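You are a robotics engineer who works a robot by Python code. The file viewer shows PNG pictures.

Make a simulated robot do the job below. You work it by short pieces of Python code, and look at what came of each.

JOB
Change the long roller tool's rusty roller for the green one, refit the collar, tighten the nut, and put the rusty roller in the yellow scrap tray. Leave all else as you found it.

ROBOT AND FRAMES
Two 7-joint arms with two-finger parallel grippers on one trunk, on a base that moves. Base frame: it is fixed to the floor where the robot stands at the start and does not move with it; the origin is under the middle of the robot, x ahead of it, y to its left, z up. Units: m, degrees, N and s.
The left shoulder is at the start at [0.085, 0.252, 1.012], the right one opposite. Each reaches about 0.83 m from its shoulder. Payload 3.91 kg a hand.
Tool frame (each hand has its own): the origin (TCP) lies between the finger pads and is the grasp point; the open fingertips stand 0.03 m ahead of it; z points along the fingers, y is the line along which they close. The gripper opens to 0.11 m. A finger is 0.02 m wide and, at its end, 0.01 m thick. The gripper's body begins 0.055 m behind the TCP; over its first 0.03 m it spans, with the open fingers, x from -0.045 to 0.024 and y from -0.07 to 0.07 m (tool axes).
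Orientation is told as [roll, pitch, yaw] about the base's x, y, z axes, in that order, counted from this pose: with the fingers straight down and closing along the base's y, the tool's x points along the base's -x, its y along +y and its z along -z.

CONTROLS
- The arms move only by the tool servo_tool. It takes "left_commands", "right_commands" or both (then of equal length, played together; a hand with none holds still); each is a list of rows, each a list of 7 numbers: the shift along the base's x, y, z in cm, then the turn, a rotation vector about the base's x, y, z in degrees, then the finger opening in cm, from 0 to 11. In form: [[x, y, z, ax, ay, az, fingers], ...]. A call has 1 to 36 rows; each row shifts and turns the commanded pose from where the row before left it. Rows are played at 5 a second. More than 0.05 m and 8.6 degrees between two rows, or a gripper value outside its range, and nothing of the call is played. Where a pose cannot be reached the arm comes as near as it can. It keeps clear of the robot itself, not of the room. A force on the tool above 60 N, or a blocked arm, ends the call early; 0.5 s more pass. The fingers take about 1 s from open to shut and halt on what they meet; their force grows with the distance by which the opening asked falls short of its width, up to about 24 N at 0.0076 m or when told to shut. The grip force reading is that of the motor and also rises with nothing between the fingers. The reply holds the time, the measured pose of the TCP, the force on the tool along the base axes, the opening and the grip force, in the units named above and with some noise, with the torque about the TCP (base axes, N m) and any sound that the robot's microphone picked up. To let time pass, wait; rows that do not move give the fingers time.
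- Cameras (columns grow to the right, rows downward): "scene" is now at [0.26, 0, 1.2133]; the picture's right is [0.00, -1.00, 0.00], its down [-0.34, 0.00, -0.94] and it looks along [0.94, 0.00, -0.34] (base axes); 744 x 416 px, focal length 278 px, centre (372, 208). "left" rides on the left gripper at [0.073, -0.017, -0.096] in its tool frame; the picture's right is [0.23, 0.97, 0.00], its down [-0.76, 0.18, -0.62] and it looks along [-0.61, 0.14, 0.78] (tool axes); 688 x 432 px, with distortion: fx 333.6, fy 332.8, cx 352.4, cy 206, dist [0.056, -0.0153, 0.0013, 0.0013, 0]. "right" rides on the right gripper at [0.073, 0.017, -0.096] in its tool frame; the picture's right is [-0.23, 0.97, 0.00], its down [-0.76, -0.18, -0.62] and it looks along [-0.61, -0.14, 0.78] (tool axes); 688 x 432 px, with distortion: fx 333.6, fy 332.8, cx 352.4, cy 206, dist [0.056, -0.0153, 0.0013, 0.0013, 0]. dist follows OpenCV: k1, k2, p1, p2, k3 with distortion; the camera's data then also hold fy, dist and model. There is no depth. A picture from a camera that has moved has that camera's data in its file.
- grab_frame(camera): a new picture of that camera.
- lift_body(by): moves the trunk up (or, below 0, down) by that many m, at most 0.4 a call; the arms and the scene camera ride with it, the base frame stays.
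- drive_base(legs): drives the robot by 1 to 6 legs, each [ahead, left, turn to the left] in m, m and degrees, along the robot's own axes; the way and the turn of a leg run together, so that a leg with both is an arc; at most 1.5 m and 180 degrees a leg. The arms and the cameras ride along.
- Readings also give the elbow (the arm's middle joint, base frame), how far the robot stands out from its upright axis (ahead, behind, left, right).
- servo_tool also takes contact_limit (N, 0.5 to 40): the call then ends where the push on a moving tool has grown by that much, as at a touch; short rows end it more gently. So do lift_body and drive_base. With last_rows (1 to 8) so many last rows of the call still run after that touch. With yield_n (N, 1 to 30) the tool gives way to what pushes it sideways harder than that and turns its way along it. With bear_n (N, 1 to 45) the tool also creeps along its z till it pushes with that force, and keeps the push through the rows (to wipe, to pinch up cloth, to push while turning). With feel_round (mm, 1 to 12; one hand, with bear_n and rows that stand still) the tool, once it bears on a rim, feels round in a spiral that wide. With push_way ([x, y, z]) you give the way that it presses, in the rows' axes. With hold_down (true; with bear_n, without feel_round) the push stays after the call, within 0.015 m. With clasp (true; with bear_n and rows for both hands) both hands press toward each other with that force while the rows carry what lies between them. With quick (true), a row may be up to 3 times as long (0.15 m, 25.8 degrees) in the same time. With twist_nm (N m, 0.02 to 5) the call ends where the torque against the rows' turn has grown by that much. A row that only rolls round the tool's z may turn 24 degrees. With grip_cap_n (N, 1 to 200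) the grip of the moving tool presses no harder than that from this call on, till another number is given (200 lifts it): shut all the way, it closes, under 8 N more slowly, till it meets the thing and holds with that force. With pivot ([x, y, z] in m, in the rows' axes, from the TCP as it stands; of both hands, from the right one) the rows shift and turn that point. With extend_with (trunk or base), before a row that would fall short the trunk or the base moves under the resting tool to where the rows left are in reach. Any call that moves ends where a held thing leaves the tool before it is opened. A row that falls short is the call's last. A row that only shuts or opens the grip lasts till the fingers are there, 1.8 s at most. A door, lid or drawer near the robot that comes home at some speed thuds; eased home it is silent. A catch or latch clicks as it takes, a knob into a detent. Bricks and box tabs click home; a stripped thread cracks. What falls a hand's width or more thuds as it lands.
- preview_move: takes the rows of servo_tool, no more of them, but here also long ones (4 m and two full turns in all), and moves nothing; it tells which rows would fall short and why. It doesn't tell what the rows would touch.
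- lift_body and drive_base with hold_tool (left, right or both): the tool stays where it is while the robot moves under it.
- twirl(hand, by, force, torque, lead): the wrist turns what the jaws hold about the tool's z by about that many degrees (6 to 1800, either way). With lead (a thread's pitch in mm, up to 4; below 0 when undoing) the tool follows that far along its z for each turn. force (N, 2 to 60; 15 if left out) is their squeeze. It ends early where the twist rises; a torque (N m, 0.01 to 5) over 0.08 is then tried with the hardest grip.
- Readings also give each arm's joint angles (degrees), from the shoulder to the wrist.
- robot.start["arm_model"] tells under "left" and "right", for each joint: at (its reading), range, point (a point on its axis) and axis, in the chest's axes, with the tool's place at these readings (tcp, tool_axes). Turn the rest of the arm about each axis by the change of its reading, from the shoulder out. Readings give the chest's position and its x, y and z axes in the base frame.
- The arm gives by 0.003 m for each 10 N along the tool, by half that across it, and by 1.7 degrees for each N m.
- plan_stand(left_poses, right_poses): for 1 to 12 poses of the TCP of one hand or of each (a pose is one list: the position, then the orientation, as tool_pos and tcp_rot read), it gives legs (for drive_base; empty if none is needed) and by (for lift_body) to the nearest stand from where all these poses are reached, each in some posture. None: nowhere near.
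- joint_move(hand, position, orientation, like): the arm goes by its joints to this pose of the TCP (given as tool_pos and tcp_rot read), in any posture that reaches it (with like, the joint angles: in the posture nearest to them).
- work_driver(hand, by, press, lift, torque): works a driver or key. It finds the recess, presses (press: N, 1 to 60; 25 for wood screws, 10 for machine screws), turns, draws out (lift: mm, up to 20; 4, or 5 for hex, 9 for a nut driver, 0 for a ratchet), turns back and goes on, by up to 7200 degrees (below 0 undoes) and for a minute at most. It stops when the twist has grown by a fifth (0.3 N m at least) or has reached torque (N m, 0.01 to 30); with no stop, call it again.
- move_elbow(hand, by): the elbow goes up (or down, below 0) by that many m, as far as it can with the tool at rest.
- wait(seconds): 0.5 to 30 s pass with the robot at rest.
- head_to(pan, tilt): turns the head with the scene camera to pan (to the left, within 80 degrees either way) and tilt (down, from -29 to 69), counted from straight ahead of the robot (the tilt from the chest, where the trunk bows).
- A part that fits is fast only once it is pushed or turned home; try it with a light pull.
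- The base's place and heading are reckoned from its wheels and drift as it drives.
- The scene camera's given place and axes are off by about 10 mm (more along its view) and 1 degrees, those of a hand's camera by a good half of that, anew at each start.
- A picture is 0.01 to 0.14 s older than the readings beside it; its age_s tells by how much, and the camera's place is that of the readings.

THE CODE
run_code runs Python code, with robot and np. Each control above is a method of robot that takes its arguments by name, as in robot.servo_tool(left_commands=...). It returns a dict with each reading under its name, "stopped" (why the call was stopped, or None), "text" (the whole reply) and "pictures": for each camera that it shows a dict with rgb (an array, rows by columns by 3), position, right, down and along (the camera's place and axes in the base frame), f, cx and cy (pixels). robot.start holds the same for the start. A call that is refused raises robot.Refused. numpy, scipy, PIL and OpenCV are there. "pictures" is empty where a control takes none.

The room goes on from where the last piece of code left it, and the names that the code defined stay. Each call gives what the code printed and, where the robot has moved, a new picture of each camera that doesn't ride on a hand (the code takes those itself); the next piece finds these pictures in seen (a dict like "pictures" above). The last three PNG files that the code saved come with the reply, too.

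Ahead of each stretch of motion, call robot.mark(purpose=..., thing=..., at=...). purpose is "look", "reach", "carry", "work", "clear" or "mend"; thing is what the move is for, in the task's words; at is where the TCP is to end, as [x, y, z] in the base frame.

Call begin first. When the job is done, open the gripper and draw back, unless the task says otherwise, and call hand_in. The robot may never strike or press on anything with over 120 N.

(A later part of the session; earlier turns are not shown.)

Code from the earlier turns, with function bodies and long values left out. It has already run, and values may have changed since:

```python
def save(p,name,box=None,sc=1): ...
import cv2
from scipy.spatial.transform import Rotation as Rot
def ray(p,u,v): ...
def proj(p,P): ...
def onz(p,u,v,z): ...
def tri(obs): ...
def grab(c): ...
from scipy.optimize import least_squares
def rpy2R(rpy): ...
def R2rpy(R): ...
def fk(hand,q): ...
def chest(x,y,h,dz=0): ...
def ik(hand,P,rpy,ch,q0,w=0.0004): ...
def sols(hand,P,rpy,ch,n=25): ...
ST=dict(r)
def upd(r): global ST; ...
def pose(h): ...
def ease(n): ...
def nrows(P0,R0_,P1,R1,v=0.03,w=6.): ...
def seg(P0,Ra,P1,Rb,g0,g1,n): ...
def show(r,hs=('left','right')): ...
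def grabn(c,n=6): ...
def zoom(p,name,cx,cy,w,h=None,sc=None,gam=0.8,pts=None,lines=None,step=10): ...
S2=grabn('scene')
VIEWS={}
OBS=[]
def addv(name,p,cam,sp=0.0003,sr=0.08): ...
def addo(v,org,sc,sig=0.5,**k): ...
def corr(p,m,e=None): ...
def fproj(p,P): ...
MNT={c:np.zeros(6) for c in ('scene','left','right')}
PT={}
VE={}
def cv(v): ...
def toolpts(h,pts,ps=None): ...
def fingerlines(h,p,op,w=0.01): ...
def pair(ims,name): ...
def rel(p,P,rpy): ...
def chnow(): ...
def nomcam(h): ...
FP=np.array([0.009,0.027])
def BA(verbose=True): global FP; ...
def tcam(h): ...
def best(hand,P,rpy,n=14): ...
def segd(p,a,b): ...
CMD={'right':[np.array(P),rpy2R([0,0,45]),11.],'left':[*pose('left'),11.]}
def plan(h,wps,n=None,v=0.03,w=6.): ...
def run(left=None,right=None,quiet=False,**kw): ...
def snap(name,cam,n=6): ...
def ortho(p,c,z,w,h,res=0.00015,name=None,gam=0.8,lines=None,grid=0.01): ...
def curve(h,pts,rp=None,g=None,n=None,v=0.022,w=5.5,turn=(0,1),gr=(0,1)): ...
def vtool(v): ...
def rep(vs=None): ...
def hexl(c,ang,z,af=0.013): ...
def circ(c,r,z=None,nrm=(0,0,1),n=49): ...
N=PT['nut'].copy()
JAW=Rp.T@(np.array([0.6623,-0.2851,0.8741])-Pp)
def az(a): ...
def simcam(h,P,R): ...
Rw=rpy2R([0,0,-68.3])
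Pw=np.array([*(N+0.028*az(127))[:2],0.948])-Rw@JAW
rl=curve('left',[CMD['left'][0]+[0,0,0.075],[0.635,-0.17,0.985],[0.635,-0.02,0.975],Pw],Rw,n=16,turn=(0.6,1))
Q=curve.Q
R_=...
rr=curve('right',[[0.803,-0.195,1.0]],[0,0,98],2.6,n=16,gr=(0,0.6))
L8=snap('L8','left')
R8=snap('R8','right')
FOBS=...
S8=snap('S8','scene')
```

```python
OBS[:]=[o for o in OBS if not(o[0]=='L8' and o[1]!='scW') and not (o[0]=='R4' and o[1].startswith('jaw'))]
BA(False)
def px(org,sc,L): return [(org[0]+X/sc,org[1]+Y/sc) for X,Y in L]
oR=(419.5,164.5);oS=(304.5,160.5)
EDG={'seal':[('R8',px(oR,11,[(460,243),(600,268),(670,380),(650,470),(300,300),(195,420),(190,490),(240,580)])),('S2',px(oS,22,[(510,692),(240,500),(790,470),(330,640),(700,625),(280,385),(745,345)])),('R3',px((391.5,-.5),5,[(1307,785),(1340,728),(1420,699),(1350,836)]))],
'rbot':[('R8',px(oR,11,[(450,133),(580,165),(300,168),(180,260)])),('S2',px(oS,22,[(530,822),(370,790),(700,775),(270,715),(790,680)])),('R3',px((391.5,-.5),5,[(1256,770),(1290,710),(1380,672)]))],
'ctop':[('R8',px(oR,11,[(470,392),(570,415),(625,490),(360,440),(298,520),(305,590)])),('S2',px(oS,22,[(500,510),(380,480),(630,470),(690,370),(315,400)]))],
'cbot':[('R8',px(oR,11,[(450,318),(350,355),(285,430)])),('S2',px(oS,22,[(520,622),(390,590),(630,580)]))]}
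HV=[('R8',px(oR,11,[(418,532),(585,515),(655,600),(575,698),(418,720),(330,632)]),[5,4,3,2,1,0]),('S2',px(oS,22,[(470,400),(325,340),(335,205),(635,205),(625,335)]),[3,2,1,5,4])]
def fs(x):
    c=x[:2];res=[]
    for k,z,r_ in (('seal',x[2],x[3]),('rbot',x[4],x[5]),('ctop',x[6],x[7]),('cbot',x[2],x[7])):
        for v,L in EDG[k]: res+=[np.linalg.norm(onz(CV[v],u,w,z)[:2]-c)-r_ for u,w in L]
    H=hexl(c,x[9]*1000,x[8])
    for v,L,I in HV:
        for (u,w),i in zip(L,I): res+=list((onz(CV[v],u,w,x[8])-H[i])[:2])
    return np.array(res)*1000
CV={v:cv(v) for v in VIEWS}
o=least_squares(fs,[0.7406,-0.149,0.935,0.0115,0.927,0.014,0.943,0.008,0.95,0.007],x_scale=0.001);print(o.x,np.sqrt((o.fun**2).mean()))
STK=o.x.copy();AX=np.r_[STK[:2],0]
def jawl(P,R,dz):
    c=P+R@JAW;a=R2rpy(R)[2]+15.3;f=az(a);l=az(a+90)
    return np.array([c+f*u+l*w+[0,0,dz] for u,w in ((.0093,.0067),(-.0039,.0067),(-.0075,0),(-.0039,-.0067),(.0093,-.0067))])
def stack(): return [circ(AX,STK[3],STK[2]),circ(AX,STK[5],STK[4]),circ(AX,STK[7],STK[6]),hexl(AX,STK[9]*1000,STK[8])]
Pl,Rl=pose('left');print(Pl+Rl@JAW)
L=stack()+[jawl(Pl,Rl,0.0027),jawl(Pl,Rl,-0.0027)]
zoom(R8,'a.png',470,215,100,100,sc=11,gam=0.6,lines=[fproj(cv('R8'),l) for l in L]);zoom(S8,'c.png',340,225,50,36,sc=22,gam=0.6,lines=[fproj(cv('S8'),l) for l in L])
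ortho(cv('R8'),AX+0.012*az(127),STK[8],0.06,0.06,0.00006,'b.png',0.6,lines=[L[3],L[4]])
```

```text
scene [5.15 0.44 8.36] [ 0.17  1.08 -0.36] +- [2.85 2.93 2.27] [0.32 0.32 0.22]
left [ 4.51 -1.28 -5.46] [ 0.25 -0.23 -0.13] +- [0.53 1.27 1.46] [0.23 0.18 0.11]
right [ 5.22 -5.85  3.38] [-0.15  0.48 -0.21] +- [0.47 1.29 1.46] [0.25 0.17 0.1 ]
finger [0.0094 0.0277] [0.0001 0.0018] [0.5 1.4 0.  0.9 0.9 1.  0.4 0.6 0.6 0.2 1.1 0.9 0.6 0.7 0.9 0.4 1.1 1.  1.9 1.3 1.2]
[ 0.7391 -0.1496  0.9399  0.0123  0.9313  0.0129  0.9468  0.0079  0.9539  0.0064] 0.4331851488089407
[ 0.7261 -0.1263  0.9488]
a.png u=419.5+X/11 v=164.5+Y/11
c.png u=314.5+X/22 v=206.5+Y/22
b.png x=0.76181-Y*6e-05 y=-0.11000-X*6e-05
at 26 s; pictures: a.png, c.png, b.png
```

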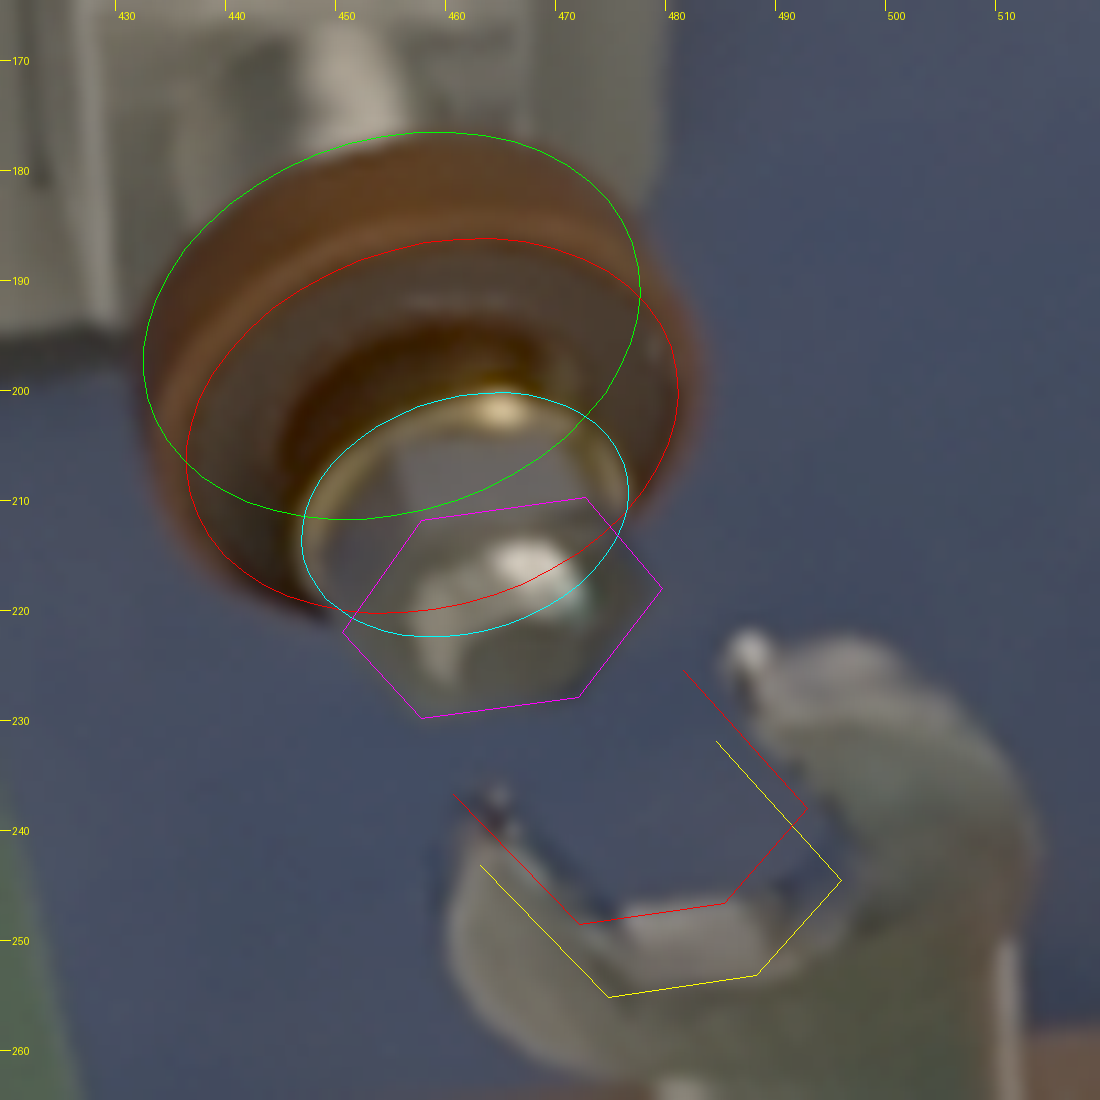

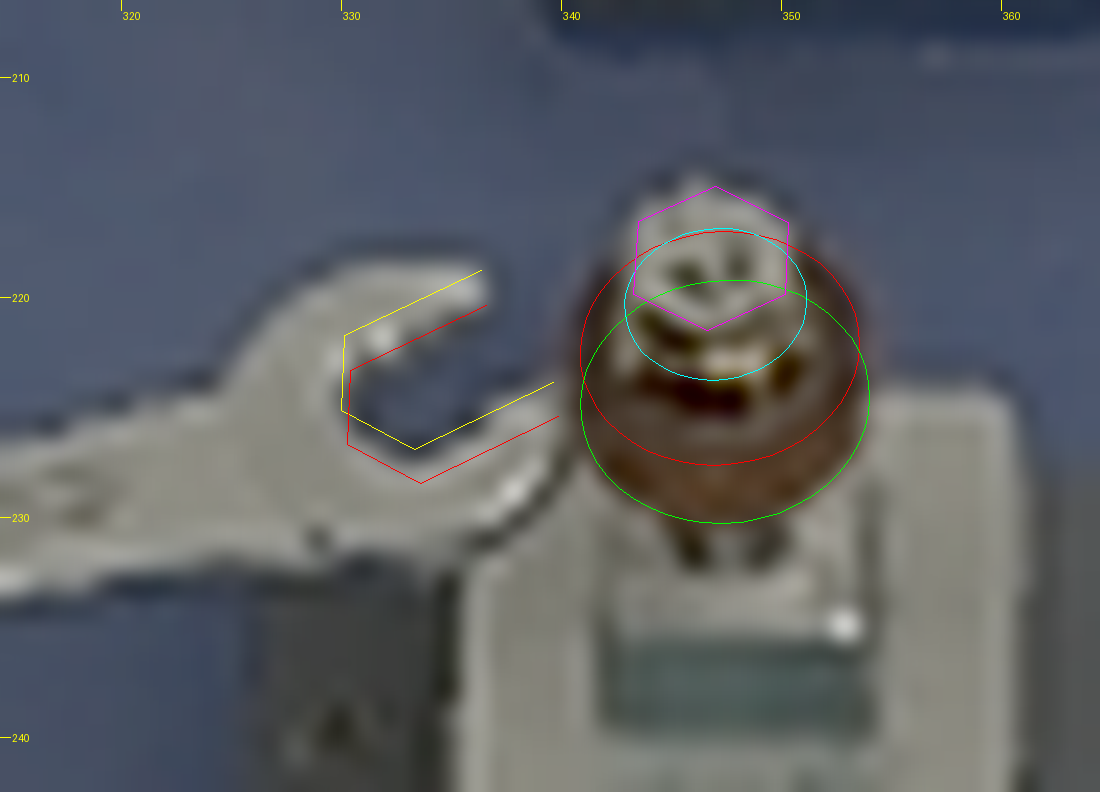

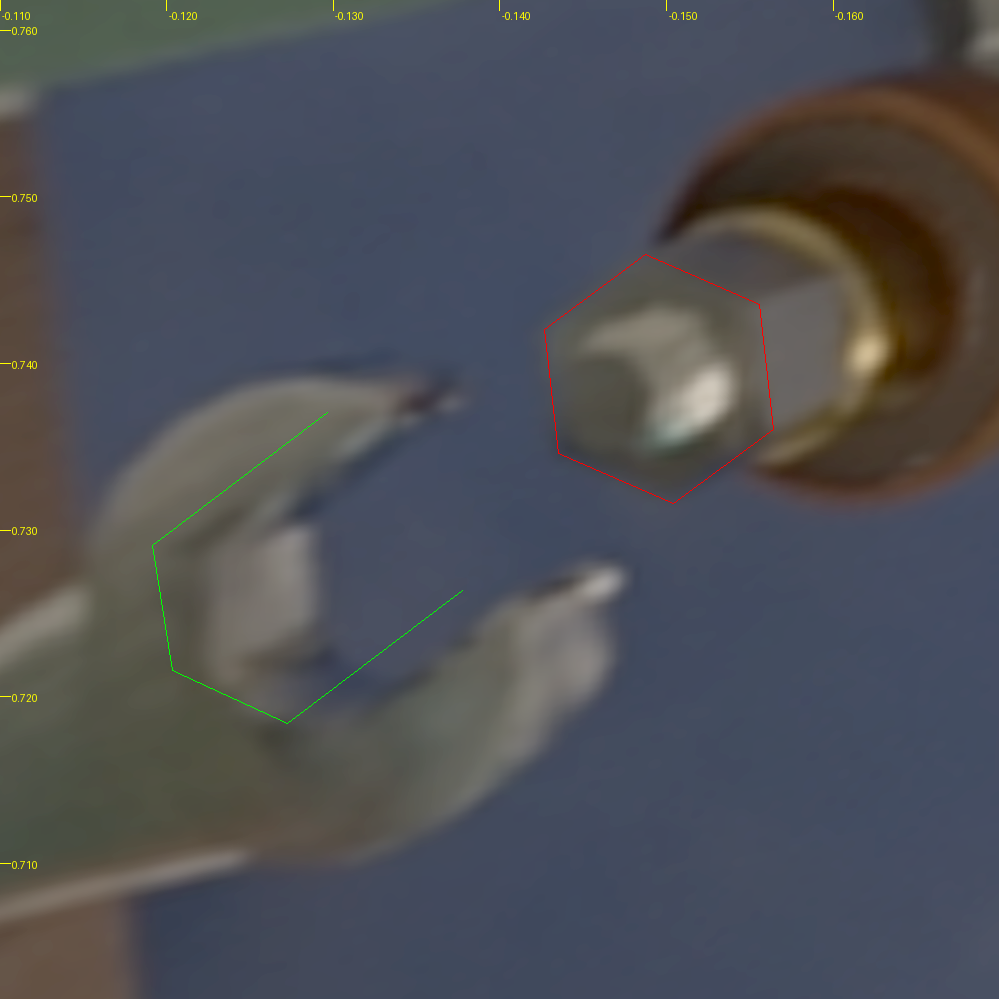

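```python
NA=126.5
d=-0.0113*az(NA)-0.0024*az(NA-90)+[0,0,0.0022]
robot.mark(purpose="carry",thing="the wrench, onto the nut",at=(CMD['left'][0]+d-0.015*az(NA)).tolist())
r=run(left=curve('left',[CMD['left'][0]+d],n=3))
R9=snap('R9','right');S9=snap('S9','scene')
def track(v,ref,names=None,h=7,sr=8):
    """carry the marks of view ref over into a nearly equal view v by template matching"""
    A=cv2.cvtColor(VIEWS[ref]['p']['rgb'],cv2.COLOR_RGB2GRAY).astype(np.float32);B=cv2.cvtColor(VIEWS[v]['p']['rgb'],cv2.COLOR_RGB2GRAY).astype(np.float32);out={}
    for o in [o for o in OBS if o[0]==ref and (names is None or o[1] in names)]:
        T=cv2.getRectSubPix(A,(2*h+1,)*2,(o[2],o[3]));S_=cv2.getRectSubPix(B,(2*(h+sr)+1,)*2,(o[2],o[3]))
        m=cv2.matchTemplate(S_,T,cv2.TM_CCOEFF_NORMED);i,j=np.unravel_index(m.argmax(),m.shape)
        if m.max()>0.8 and 0<i<2*sr and 0<j<2*sr:
            dj=0.5*(m[i,j-1]-m[i,j+1])/(m[i,j-1]-2*m[i,j]+m[i,j+1]);di=0.5*(m[i-1,j]-m[i+1,j])/(m[i-1,j]-2*m[i,j]+m[i+1,j])
            addo(v,(0,0),1,**{o[1]:(o[2]+j+dj-sr,o[3]+i+di-sr)});out[o[1]]=(round(float(j+dj-sr),1),round(float(i+di-sr),1))
    print(v,out)
def pnp(v):
    V=VIEWS[v];o=[a for a in OBS if a[0]==v and a[1] in PT];X=np.array([PT[a[1]] for a in o]);U=np.array([a[2:4] for a in o])
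    def f(e): return np.r_[((fproj(corr(V['p'],MNT[V['cam']],e),X)-U)/np.array([a[4] for a in o])[:,None]).ravel(),e/np.r_[[V['sp']]*3,[np.radians(V['sr'])]*3]]
    q=least_squares(f,np.zeros(6),x_scale=0.001,loss='soft_l1',f_scale=2);VE[v]=q.x;print(v,'pnp',(q.x[:3]*1000).round(1),np.degrees(q.x[3:]).round(2),'res',np.abs(q.fun[:-6]).max().round(1))
track('R9','R8');pnp('R9')
Pl,Rl=pose('left');print(Pl+Rl@JAW)
L=[stack()[3],jawl(Pl,Rl,0.0027),jawl(Pl,Rl,-0.0027)]
ext=[[AX+az(NA-90)*s_*0.0065,AX+az(NA-90)*s_*0.0065+az(NA)*0.025] for s_ in (1,-1)]
ortho(cv('R9'),AX+0.008*az(127),STK[8],0.05,0.05,0.00005,'b.png',0.6,lines=[L[0]]+ext)
zoom(S9,'c.png',340,225,50,36,sc=22,gam=0.6,lines=[fproj(cv('S9'),l) for l in L[:2]])
```

```text
t 26.6 stopped: None
left [0.6893, -0.0441, 0.9718] [-0.2, 0.2, -68.1] F [0.1, -0.2, -0.9] T [0.02, 0.04, -0.01] open 0.0125 grip 23.9 q [101.1, 37.8, -102.1, 116.8, 83.1, -79.0, 5.4]
  > left joints allow a turn about the tool's z of: [170.0, -170.0]
  cmd [ 0.6892 -0.0457  0.9713] [  0.    0.  -68.3] fk [ 0.6901 -0.0446  0.9731] [ -0.16   0.08 -68.19] chest [ 0.3255 -0.227   1.2439]
R9 {'hR': (-0.4, 0.1), 'shRN': (-0.5, -0.1), 'bLF2': (-0.2, -0.1), 'bLF': (-0.3, -0.1), 'scW': (-0.3, -0.3), 'bLN2': (-0.2, -0.1), 'bLN': (-0.2, -0.2)}
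R9 pnp [ 0.2 -0.6 -0.4] [-0.09 -0.04  0.05] res 0.9
[ 0.7294 -0.1364  0.9504]
b.png x=0.75925-Y*5e-05 y=-0.11817-X*5e-05
c.png u=314.5+X/22 v=206.5+Y/22
at 27 s; pictures: scene, b.png, c.png
```

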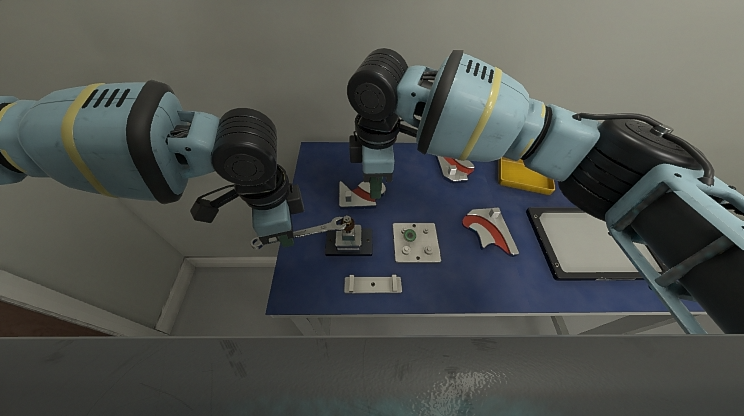

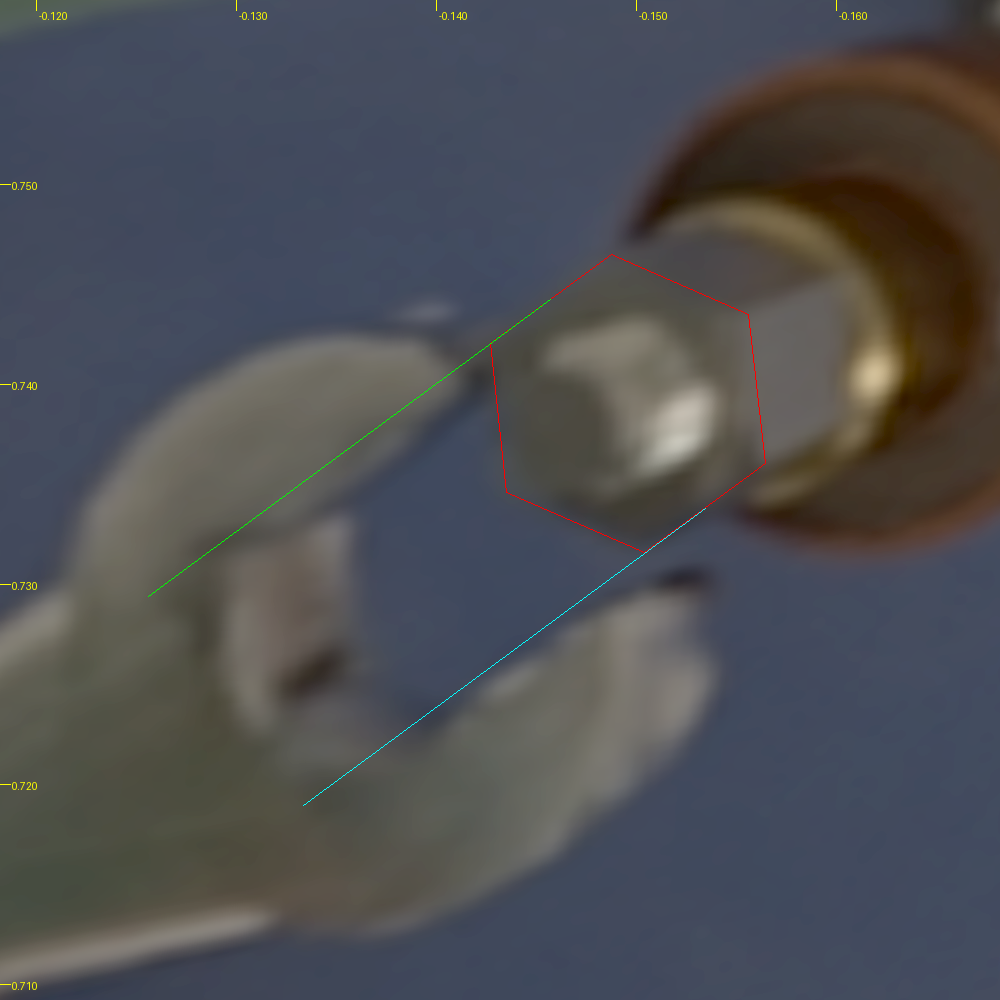

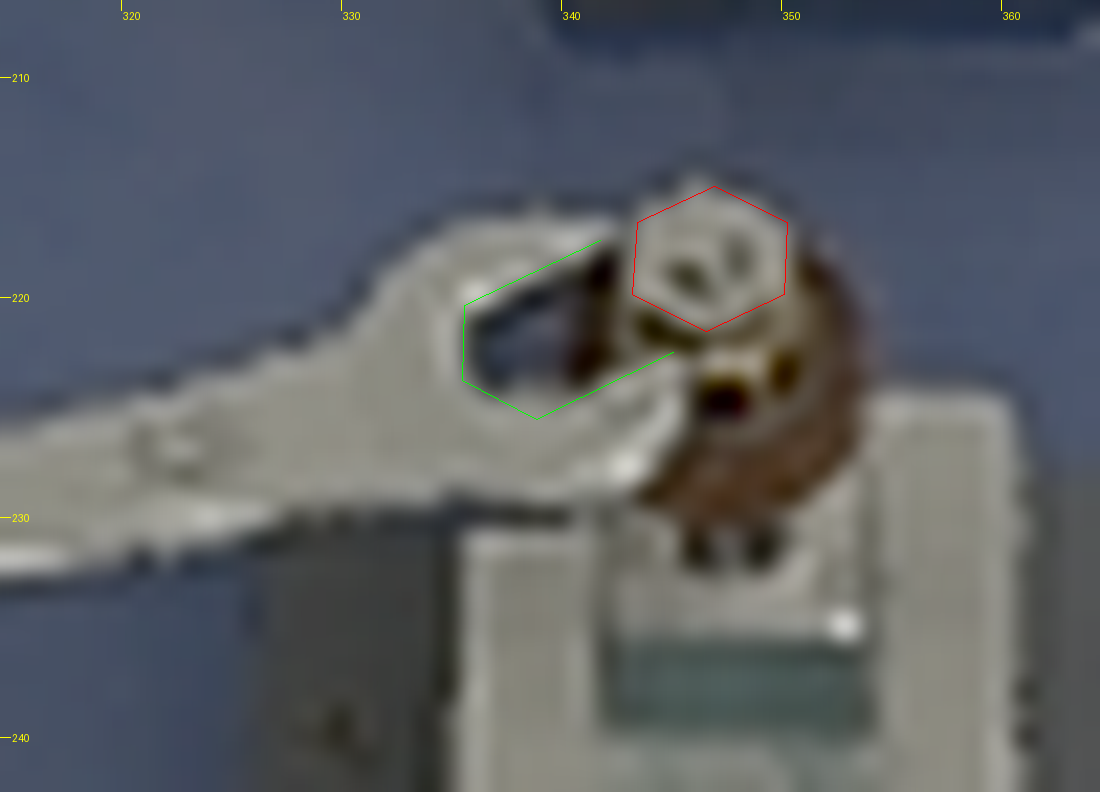

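```python
def lin(h,d,n,g=None): return [[*map(float,np.array(d)*100/n),0,0,0,float(CMD[h][2] if g is None else g)] for i in range(n)]
rows=lin('left',-0.001*az(NA)+0.0006*az(NA-90),1)+lin('left',-0.016*az(NA),7)
r=run(left=rows,contact_limit=6)
def lookjaw(k,ang,ref='R8'):
    snap('R%s'%k,'right');snap('S%s'%k,'scene');track('R%s'%k,ref);pnp('R%s'%k)
    Pl,Rl=pose('left');print('jaw',Pl+Rl@JAW)
    a=ortho(cv('R%s'%k),AX,STK[8],0.05,0.05,0.00007,None,0.6,lines=[hexl(AX,ang,0)])
    b=zoom(cv('S%s'%k),None,343,222,36,36,sc=20,gam=0.6);pair([a,b],'b.png')
lookjaw(10,6.4)
```

```text
t 28.7 stopped: None
left [0.7005, -0.0594, 0.9727] [-0.2, 0.2, -68.2] F [-0.1, 0.8, -2.0] T [0.06, 0.02, 0.0] open 0.0125 grip 24.2 q [100.8, 34.9, -101.5, 113.8, 83.7, -79.3, 5.1]
  > left joints allow a turn about the tool's z of: [170.0, -170.0]
  cmd [ 0.6998 -0.059   0.9713] [  0.    0.  -68.3] fk [ 0.7009 -0.0578  0.973 ] [ -0.22   0.16 -68.34] chest [ 0.3255 -0.227   1.2439]
R10 {'hR': (-0.3, -0.1), 'shRN': (-1.1, -0.7), 'bLF2': (-0.3, -0.2), 'bLF': (-0.3, -0.2), 'scW': (-0.3, -0.4), 'bLN2': (-0.2, -0.3), 'bLN': (-0.3, -0.2)}
R10 pnp [ 0.  -0.6 -0.3] [-0.09 -0.09  0.08] res 0.8
jaw [ 0.7404 -0.1517  0.9513]
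at 29 s; pictures: scene, b.png
```

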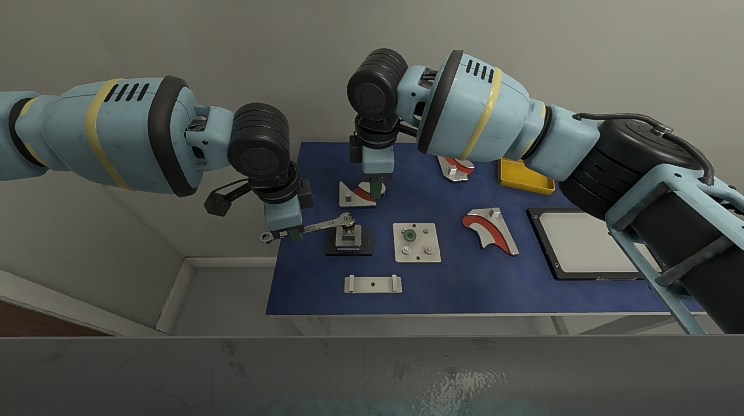

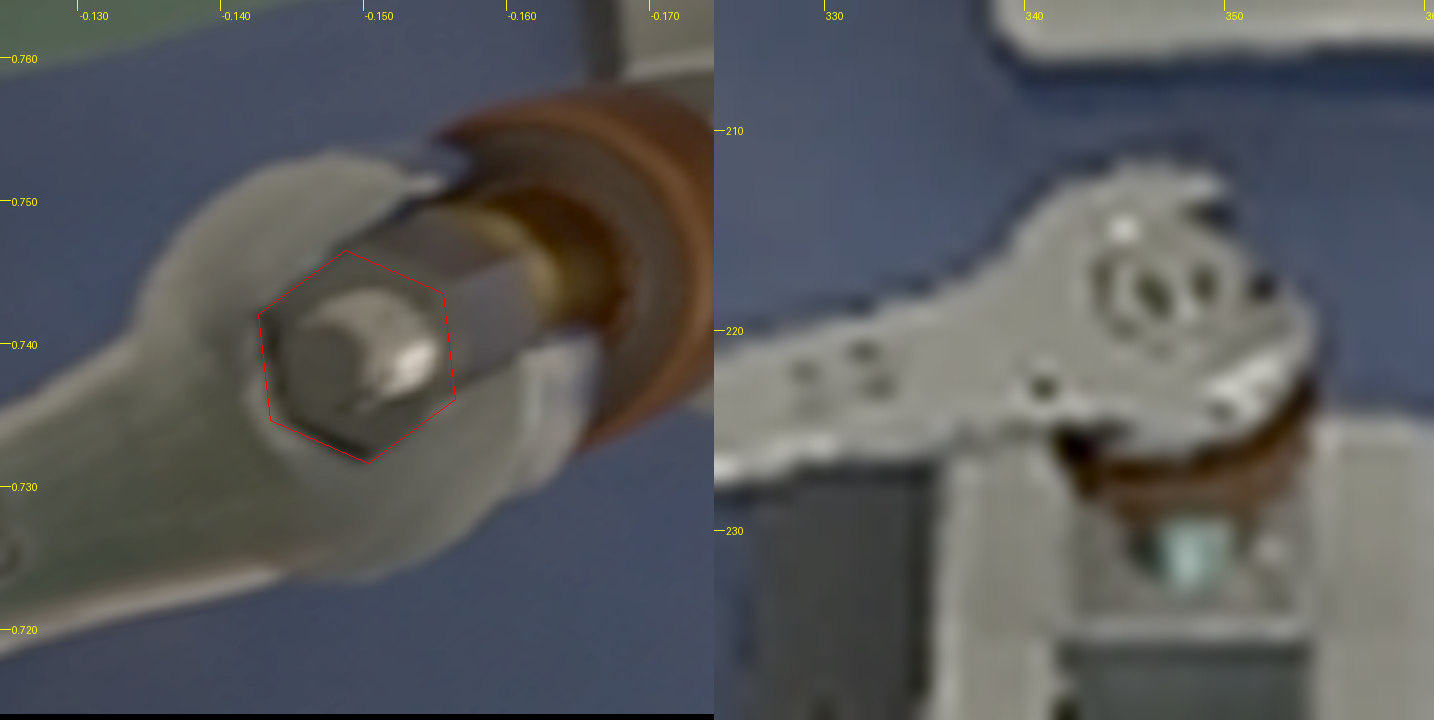

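```python
def arc(h,piv,ang,n,dz=0):
    P=CMD[h][0].copy();rows=[];Rz=Rot.from_euler('z',ang/n,degrees=True).as_matrix()
    for i in range(n):
        Q=piv+Rz@(P-piv);Q[2]=P[2]+dz/n;rows.append([*map(float,(Q-P)*100),0,0,float(ang/n),float(CMD[h][2])]);P=Q
    return rows
def nuttq():
    Pl,Rl=pose('left');F=np.array(ST['left_contact_force']);T=np.array(ST['left_torque']);M=T+np.cross(-(Rl@JAW),F)
    print('   nut torque %.2f'%M[2],'F tool',(Rl.T@F).round(1),'open',ST['left_opening']);return M[2]
PIV=CMD['left'][0]+CMD['left'][1]@JAW+0.001*az(NA)
robot.mark(purpose="work",thing="the nut: loosen it with the wrench",at=(PIV+Rot.from_euler('z',40,degrees=True).apply(CMD['left'][0]-PIV)).tolist())
TQ=[]
for i,a in enumerate((5,3,2,2,2)):
    r=run(left=arc('left',PIV,a,2,-0.0008 if i==0 else 0),contact_limit=25);TQ.append(nuttq())
    if r['stopped'] or abs(TQ[-1])>3 or (max(map(abs,TQ))>0.5 and abs(TQ[-1])<0.8*max(map(abs,TQ))): break
lookjaw(11,6.4);L11=snap('L11','left');save(L11,'l.png',sc=2)
```

```text
t 29.5 stopped: None
left [0.692, -0.0617, 0.9712] [0.1, -0.2, -63.5] F [1.1, 1.6, -0.3] T [0.01, -0.06, 0.03] open 0.0125 grip 23.8 q [100.4, 35.1, -101.3, 115.7, 82.6, -79.3, 12.0]
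  > left joints allow a turn about the tool's z of: [180.0, -160.0]
  cmd [ 0.6919 -0.0627  0.9705] [  0.    0.  -63.3] fk [ 0.6931 -0.0611  0.9726] [  0.14  -0.23 -63.29] chest [ 0.3256 -0.2268  1.2439]
   nut torque -0.14 F tool [0.9 1.7 0.3] open 0.0125
t 30.4 stopped: None
left [0.6888, -0.065, 0.9722] [-0.2, 0.0, -60.2] F [-1.1, 2.1, -0.9] T [0.05, -0.11, -0.01] open 0.0125 grip 24.0 q [100.7, 34.7, -102.1, 116.2, 82.9, -78.9, 15.8]
  > left joints allow a turn about the tool's z of: [180.0, -160.0]
  cmd [ 0.6874 -0.0653  0.9705] [  0.    0.  -60.3] fk [ 0.6883 -0.0645  0.972 ] [ -0.1   -0.   -60.34] chest [ 0.325  -0.2277  1.2443]
   nut torque -0.03 F tool [2.4 0.1 0.9] open 0.0125
t 31.6 stopped: None
left [0.6854, -0.0658, 0.9713] [0.1, -0.1, -58.3] F [0.1, 2.7, 1.0] T [0.02, -0.09, 0.09] open 0.0125 grip 23.9 q [100.6, 34.5, -102.0, 116.9, 82.4, -79.1, 18.8]
  > left joints allow a turn about the tool's z of: [190.0, -150.0]
  cmd [ 0.6845 -0.0672  0.9705] [  0.    0.  -58.3] fk [ 0.6854 -0.0668  0.9721] [  0.19  -0.07 -58.31] chest [ 0.3251 -0.2276  1.2442]
   nut torque -0.07 F tool [ 2.2  1.5 -1. ] open 0.0125
t 32.3 stopped: None
left [0.6822, -0.0675, 0.9717] [0.0, 0.3, -56.5] F [-0.9, 3.0, 0.3] T [0.01, -0.08, 0.01] open 0.0125 grip 24.6 q [100.5, 34.2, -101.9, 117.1, 82.5, -79.4, 21.0]
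  > left joints allow a turn about the tool's z of: [190.0, -150.0]
  cmd [ 0.6816 -0.0691  0.9705] [  0.    0.  -56.3] fk [ 0.6831 -0.0688  0.9722] [  0.08   0.17 -56.59] chest [ 0.325  -0.2276  1.2442]
   nut torque -0.09 F tool [ 3.   0.9 -0.3] open 0.0125
t 33.0 stopped: None
left [0.6801, -0.0705, 0.9727] [0.3, 0.2, -54.5] F [-1.7, 3.0, 0.6] T [0.04, -0.04, 0.04] open 0.0125 grip 24.6 q [100.3, 33.9, -101.8, 117.5, 82.3, -79.6, 23.7]
  > left joints allow a turn about the tool's z of: [190.0, -150.0]
  cmd [ 0.6788 -0.0712  0.9705] [  0.    0.  -54.3] fk [ 0.6801 -0.0712  0.9718] [  0.08   0.23 -54.61] chest [ 0.3249 -0.2275  1.2442]
   nut torque -0.01 F tool [ 3.4  0.4 -0.6] open 0.0125
R11 {'hR': (-0.8, -0.4), 'shRN': (-1.1, -1.3), 'bLF2': (-0.4, -1.1), 'bLF': (-0.4, -1.0), 'scW': (-0.4, -1.3), 'bLN2': (-0.4, -0.9), 'bLN': (-0.3, -1.0)}
R11 pnp [-0.  -0.6 -0.4] [-0.1  -0.06  0.05] res 1.0
jaw [ 0.7409 -0.1507  0.9513]
at 33 s; pictures: scene, b.png, l.png
```

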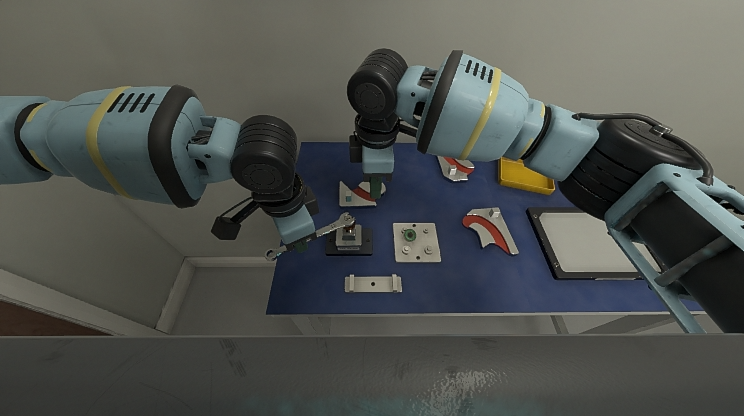

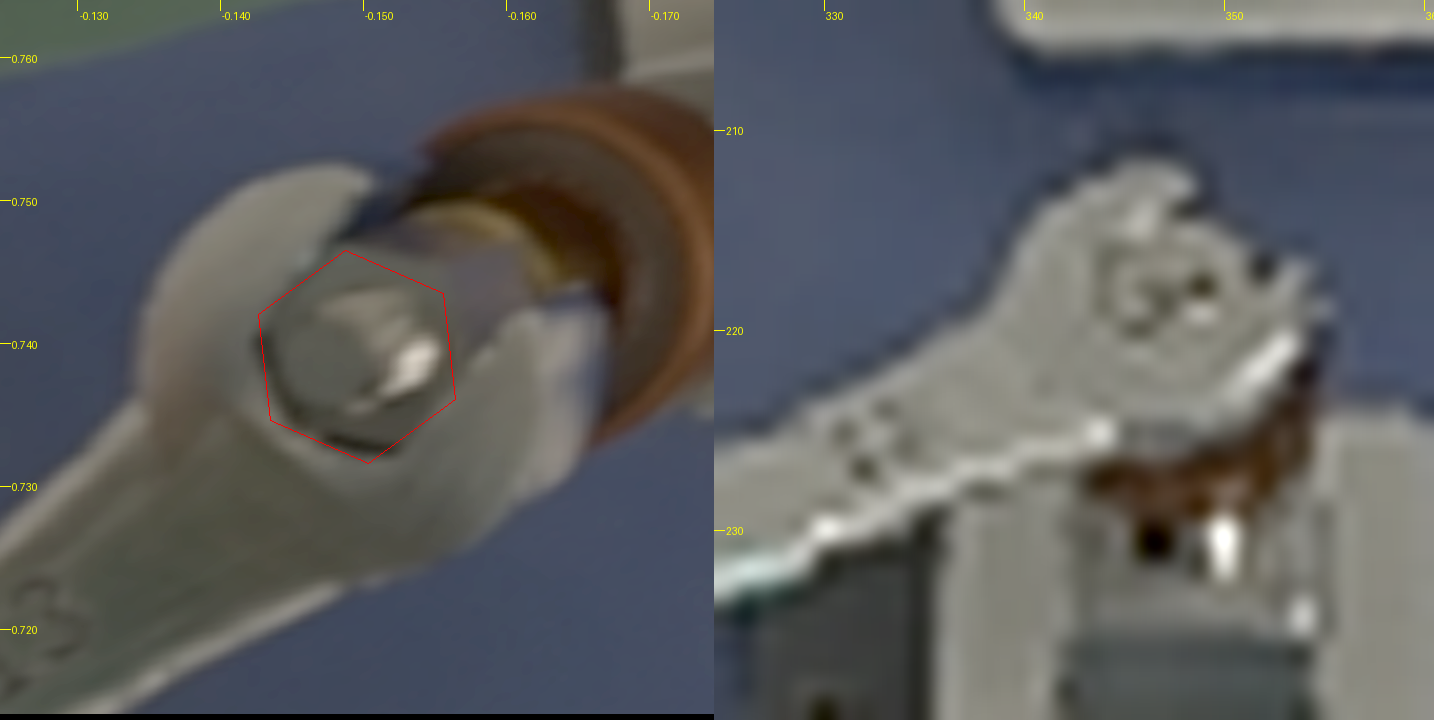

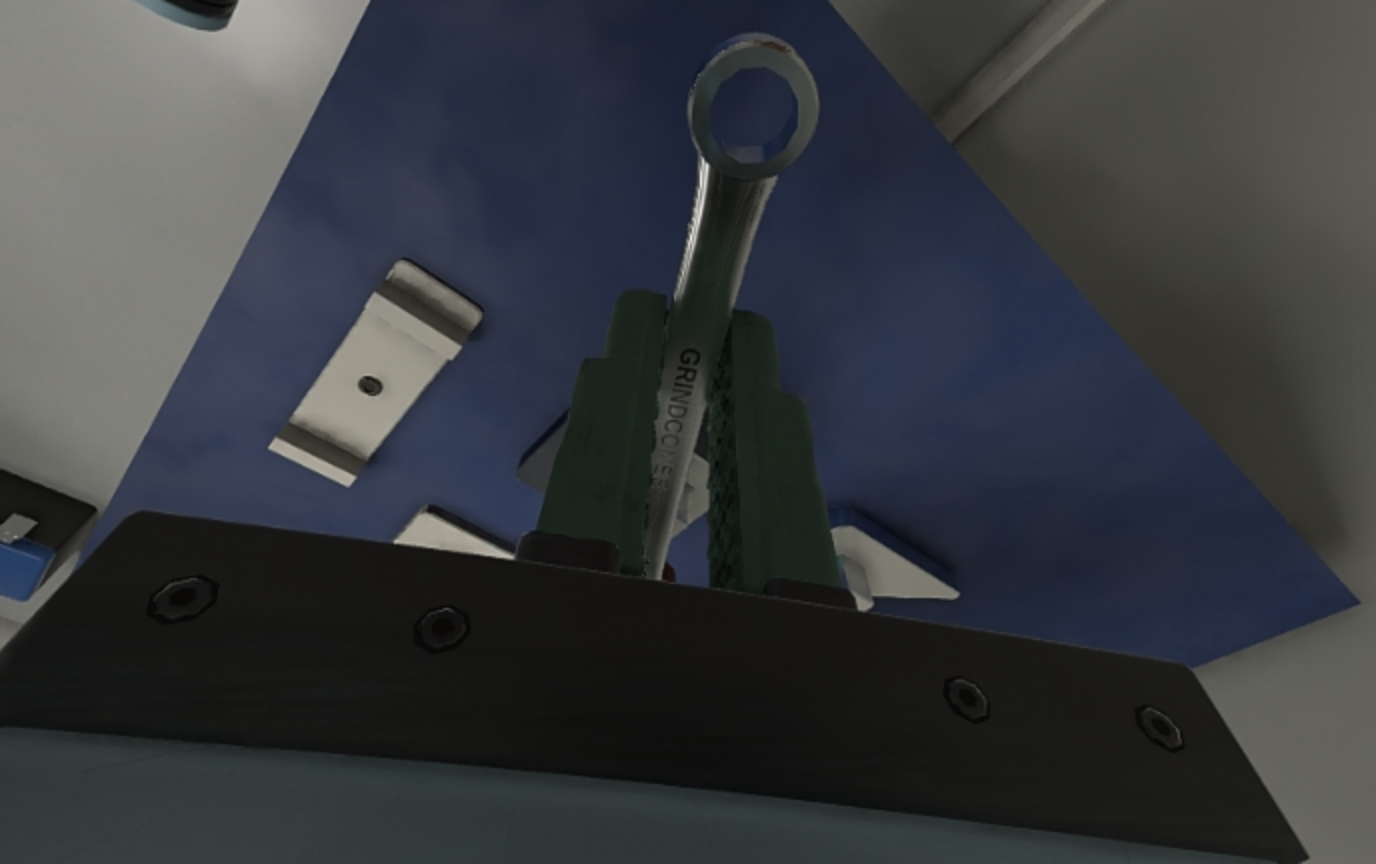

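```python
PIV=PIV+0.0005*az(140)
r=run(left=arc('left',PIV,18,6),contact_limit=20);nuttq()
if not r['stopped']:
    lookjaw(12,36.4)
    ja=R2rpy(CMD['left'][1])[2]+15.3+180
    LP=np.array([0.58,-0.035,1.02]);LR=[0,-12,-80]
    robot.mark(purpose="clear",thing="the wrench, off the nut",at=LP.tolist())
    rows=lin('left',az(ja)*0.004,1)+lin('left',az(ja)*0.018,2)
    sv=CMD['left'][0].copy();CMD['left'][0]=sv+az(ja)*0.022
    rows+=curve('left',[sv+az(ja)*0.06,LP],LR,turn=(0.1,1));CMD['left'][0]=sv
    print(robot.preview_move(left_commands=rows)['text'])
```

```text
t 34.7 stopped: None
left [0.6571, -0.0928, 0.9721] [0.1, -0.2, -36.1] F [-0.6, 2.4, -0.6] T [0.07, -0.03, 0.05] open 0.0125 grip 24.0 q [98.6, 31.4, -100.4, 120.9, 80.5, -81.1, 48.2]
  > left joints allow a turn about the tool's z of: [220.0, -130.0]
  cmd [ 0.6573 -0.0936  0.9705] [  0.    0.  -36.3] fk [ 0.658  -0.0939  0.9718] [  0.11  -0.14 -36.16] chest [ 0.3252 -0.2277  1.2442]
   nut torque -0.12 F tool [1.9 1.6 0.6] open 0.0125
R12 {'hR': (-0.3, -0.1), 'shRN': (-1.2, -0.9), 'bLF2': (-0.0, -0.7), 'bLF': (0.0, -0.8), 'scW': (0.1, -0.9), 'bLN2': (0.0, -0.7), 'bLN': (0.2, -0.7)}
R12 pnp [-0.2 -0.6 -0.5] [-0.09 -0.08  0.05] res 1.2
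jaw [ 0.7402 -0.1498  0.9514]
every row is in reach
at 35 s; pictures: scene, b.png
```

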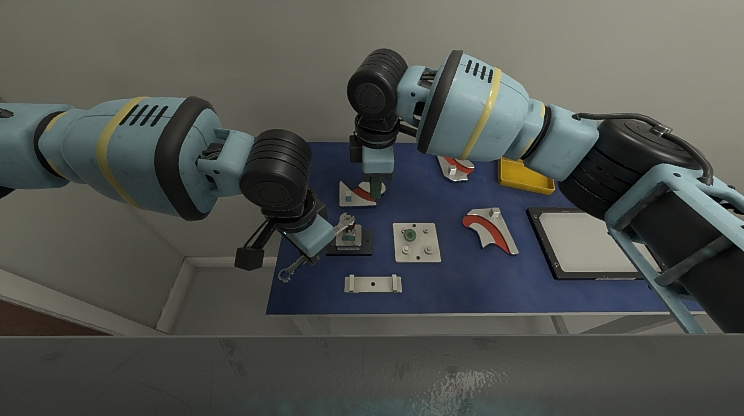

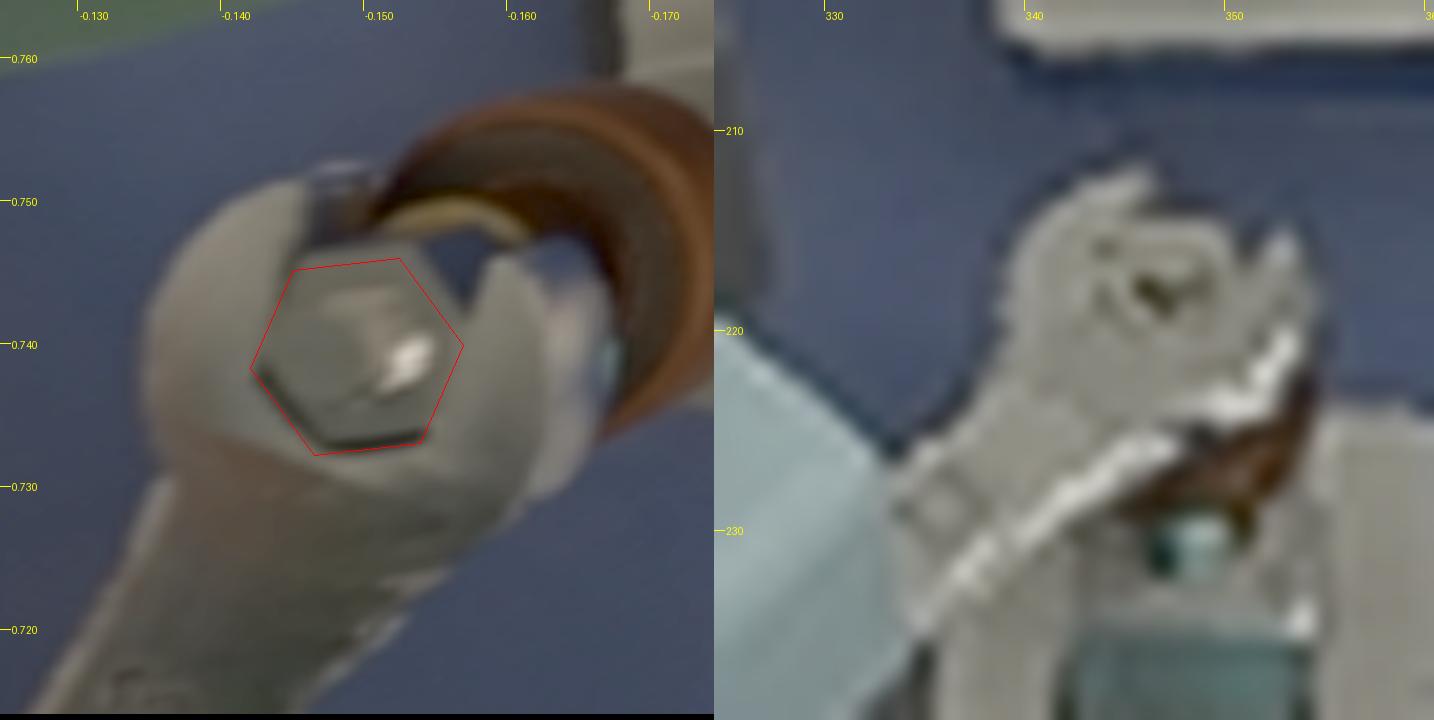

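```python
n=len(rows);print(n)
rr=lin('right',[0,0,0],3)+curve('right',[[0.76,-0.16,1.003],[0.7395,-0.1496,0.992]],[0,0,96],2.4,n=n-3)
r=run(left=rows,right=rr)
L13=snap('L13','left');R13=snap('R13','right');save(L13,'l.png',sc=2);save(R13,'r.png',sc=2)
```

```text
13
t 37.7 stopped: None
left [0.5817, -0.0336, 1.0217] [0.0, -11.7, -80.1] F [-0.3, 0.0, -1.4] T [0.0, 0.03, 0.01] open 0.0125 grip 23.8 q [103.6, 55.0, -99.0, 143.1, 83.5, -72.8, 2.3]
right [0.7396, -0.1493, 0.9913] [0.1, 0.1, 96.0] F [0.0, -0.2, -0.3] T [0.0, -0.01, -0.03] open 0.0252 grip 0.2 q [87.3, 7.2, -81.6, 89.8, 74.9, -96.3, -9.1]
  > left joints allow a turn about the tool's z of: [170.0, -170.0]
  > right joints allow a turn about the tool's z of: [190.0, -160.0]
  cmd [ 0.58  -0.035  1.02 ] [  0. -12. -80.] fk [ 0.5816 -0.0349  1.0215] [ -0.08 -11.86 -79.92] chest [ 0.325  -0.2277  1.2442]
  cmd [ 0.7395 -0.1496  0.992 ] [ 0.  0. 96.] fk [ 0.7398 -0.1497  0.9919] [ 0.1   0.12 95.96] chest [ 0.325  -0.2277  1.2442]
at 38 s; pictures: scene, l.png, r.png
```

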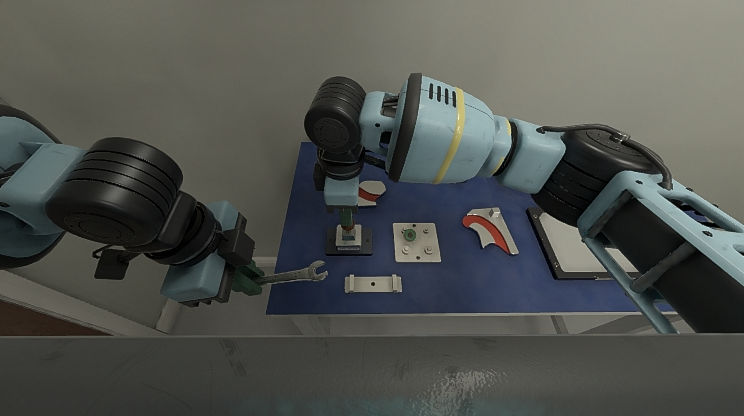

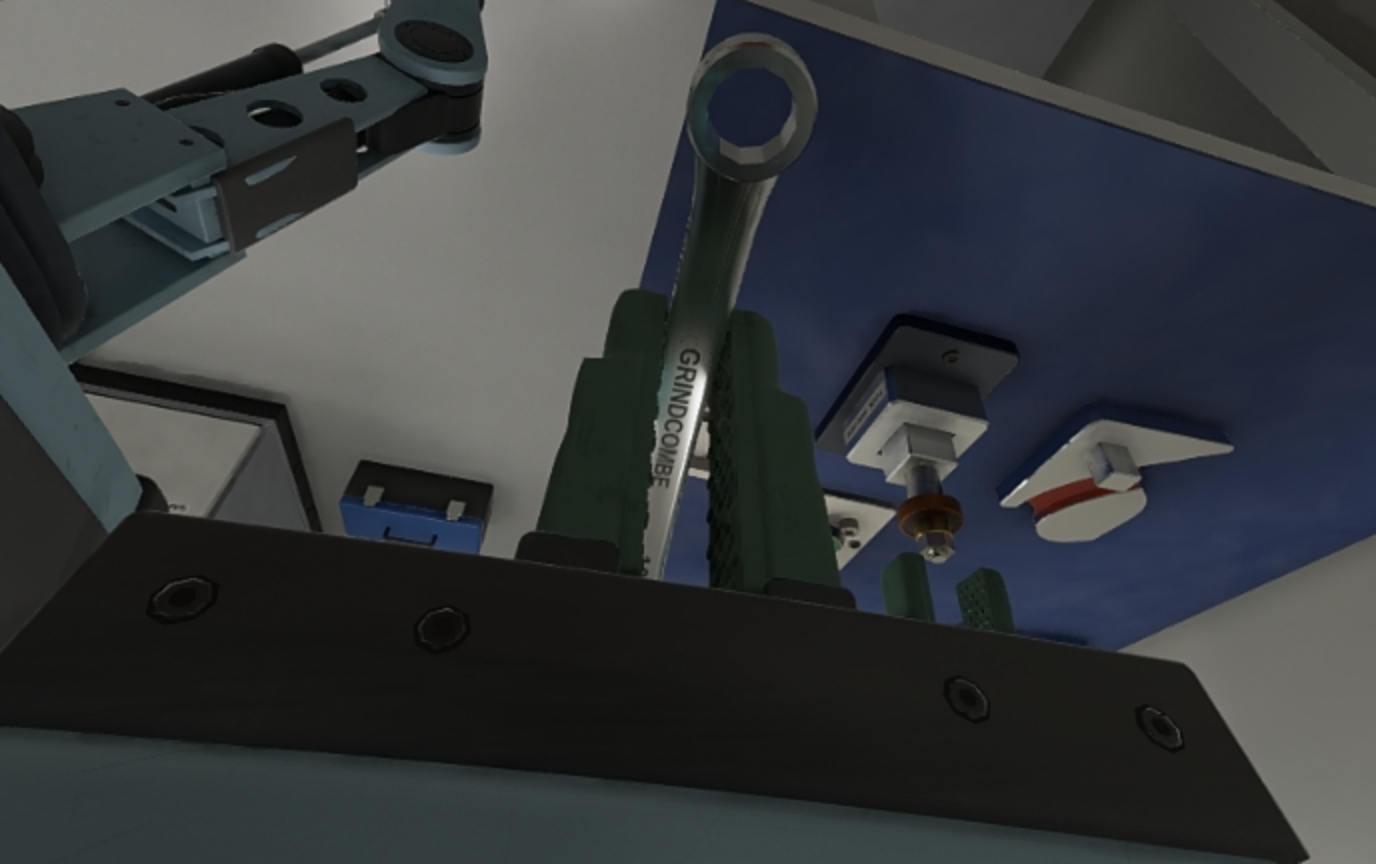

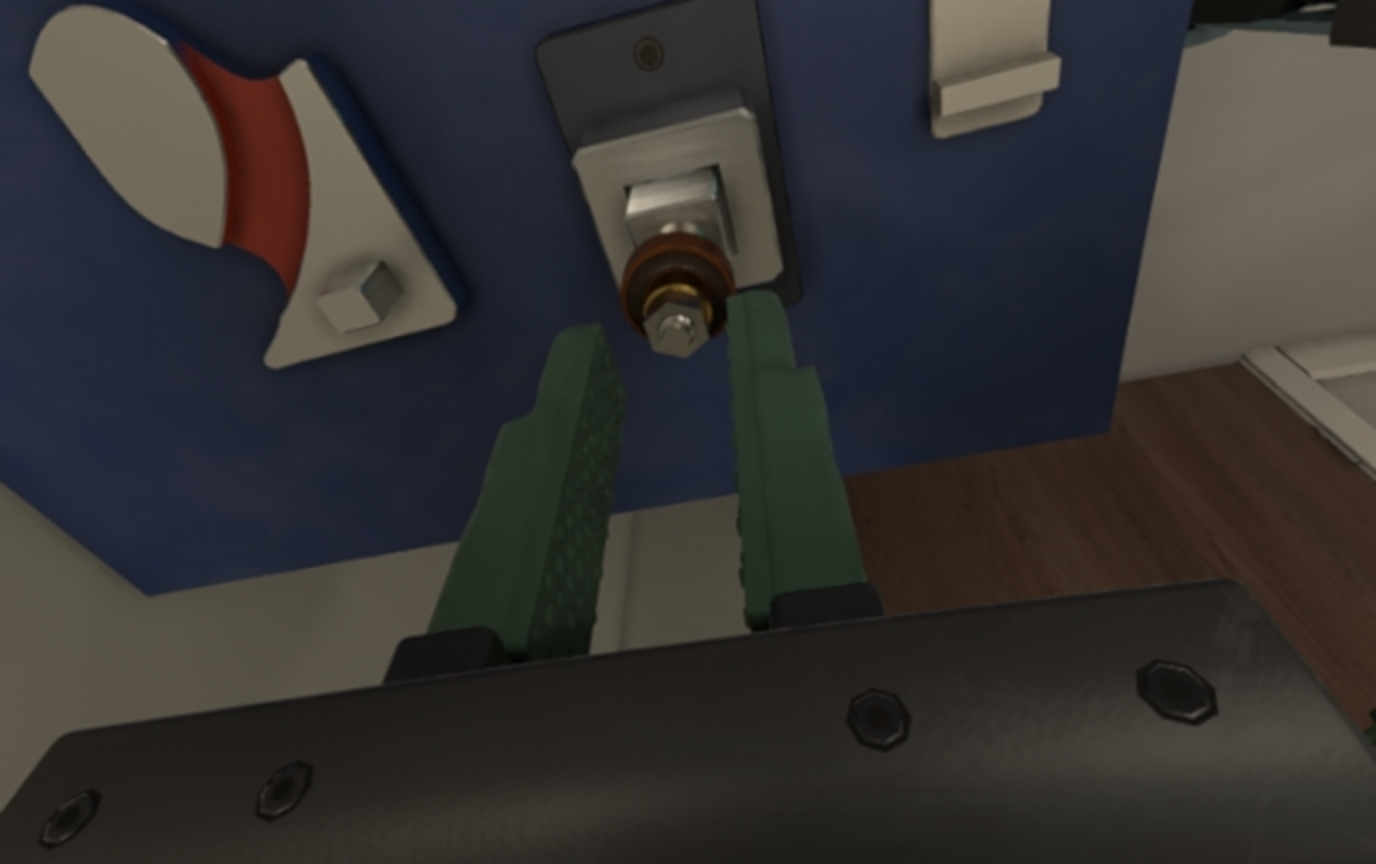

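```python
addo('R13',(-.5,-.5),2,sig=0.6,hR=(649,54),bLF2=(940,88),bLF=(942,115),bLN2=(1060,57),bLN=(1058,85))
addo('L13',(-.5,-.5),2,sig=0.6,hL=(951,357),scF=(855,544))
pnp('R13');pnp('L13');rep(['R13'])
def fing3(ps,op,z=None): 
    z=z or FP[1];return [toolpts('right',[[.0094,sy*op/2,0.01],[.0094,sy*op/2,z],[-.0094,sy*op/2,z],[-.0094,sy*op/2,0.01]],ps) for sy in (1,-1)]
L=stack()[:3]+[hexl(AX,36.4,STK[8])]+fing3(vtool('R13'),0.0252)
zoom(R13,'a.png',338,155,110,110,sc=10,gam=0.6,lines=[fproj(cv('R13'),l) for l in L]);zoom(L13,'b.png',470,265,100,100,sc=11,gam=0.6,lines=[fproj(cv('L13'),l) for l in L])
```

```text
R13 pnp [-0.5 -0.5 -0.2] [-0.07  0.07 -0.01] res 1.3
L13 pnp [ 0.1 -0.3  0.2] [-0.03 -0.02 -0.05] res 0.7
R13 [ 0.7396 -0.1502  0.9918] [ 0.16  0.22 95.86] ('read', [-0.0, 0.9, -0.5]) ('fk', [0.2, 0.6, 0.1]) ('cmd', [-0.1, 0.6, 0.2])
a.png u=282.5+X/10 v=99.5+Y/10
b.png u=419.5+X/11 v=214.5+Y/11
at 38 s; pictures: a.png, b.png
```

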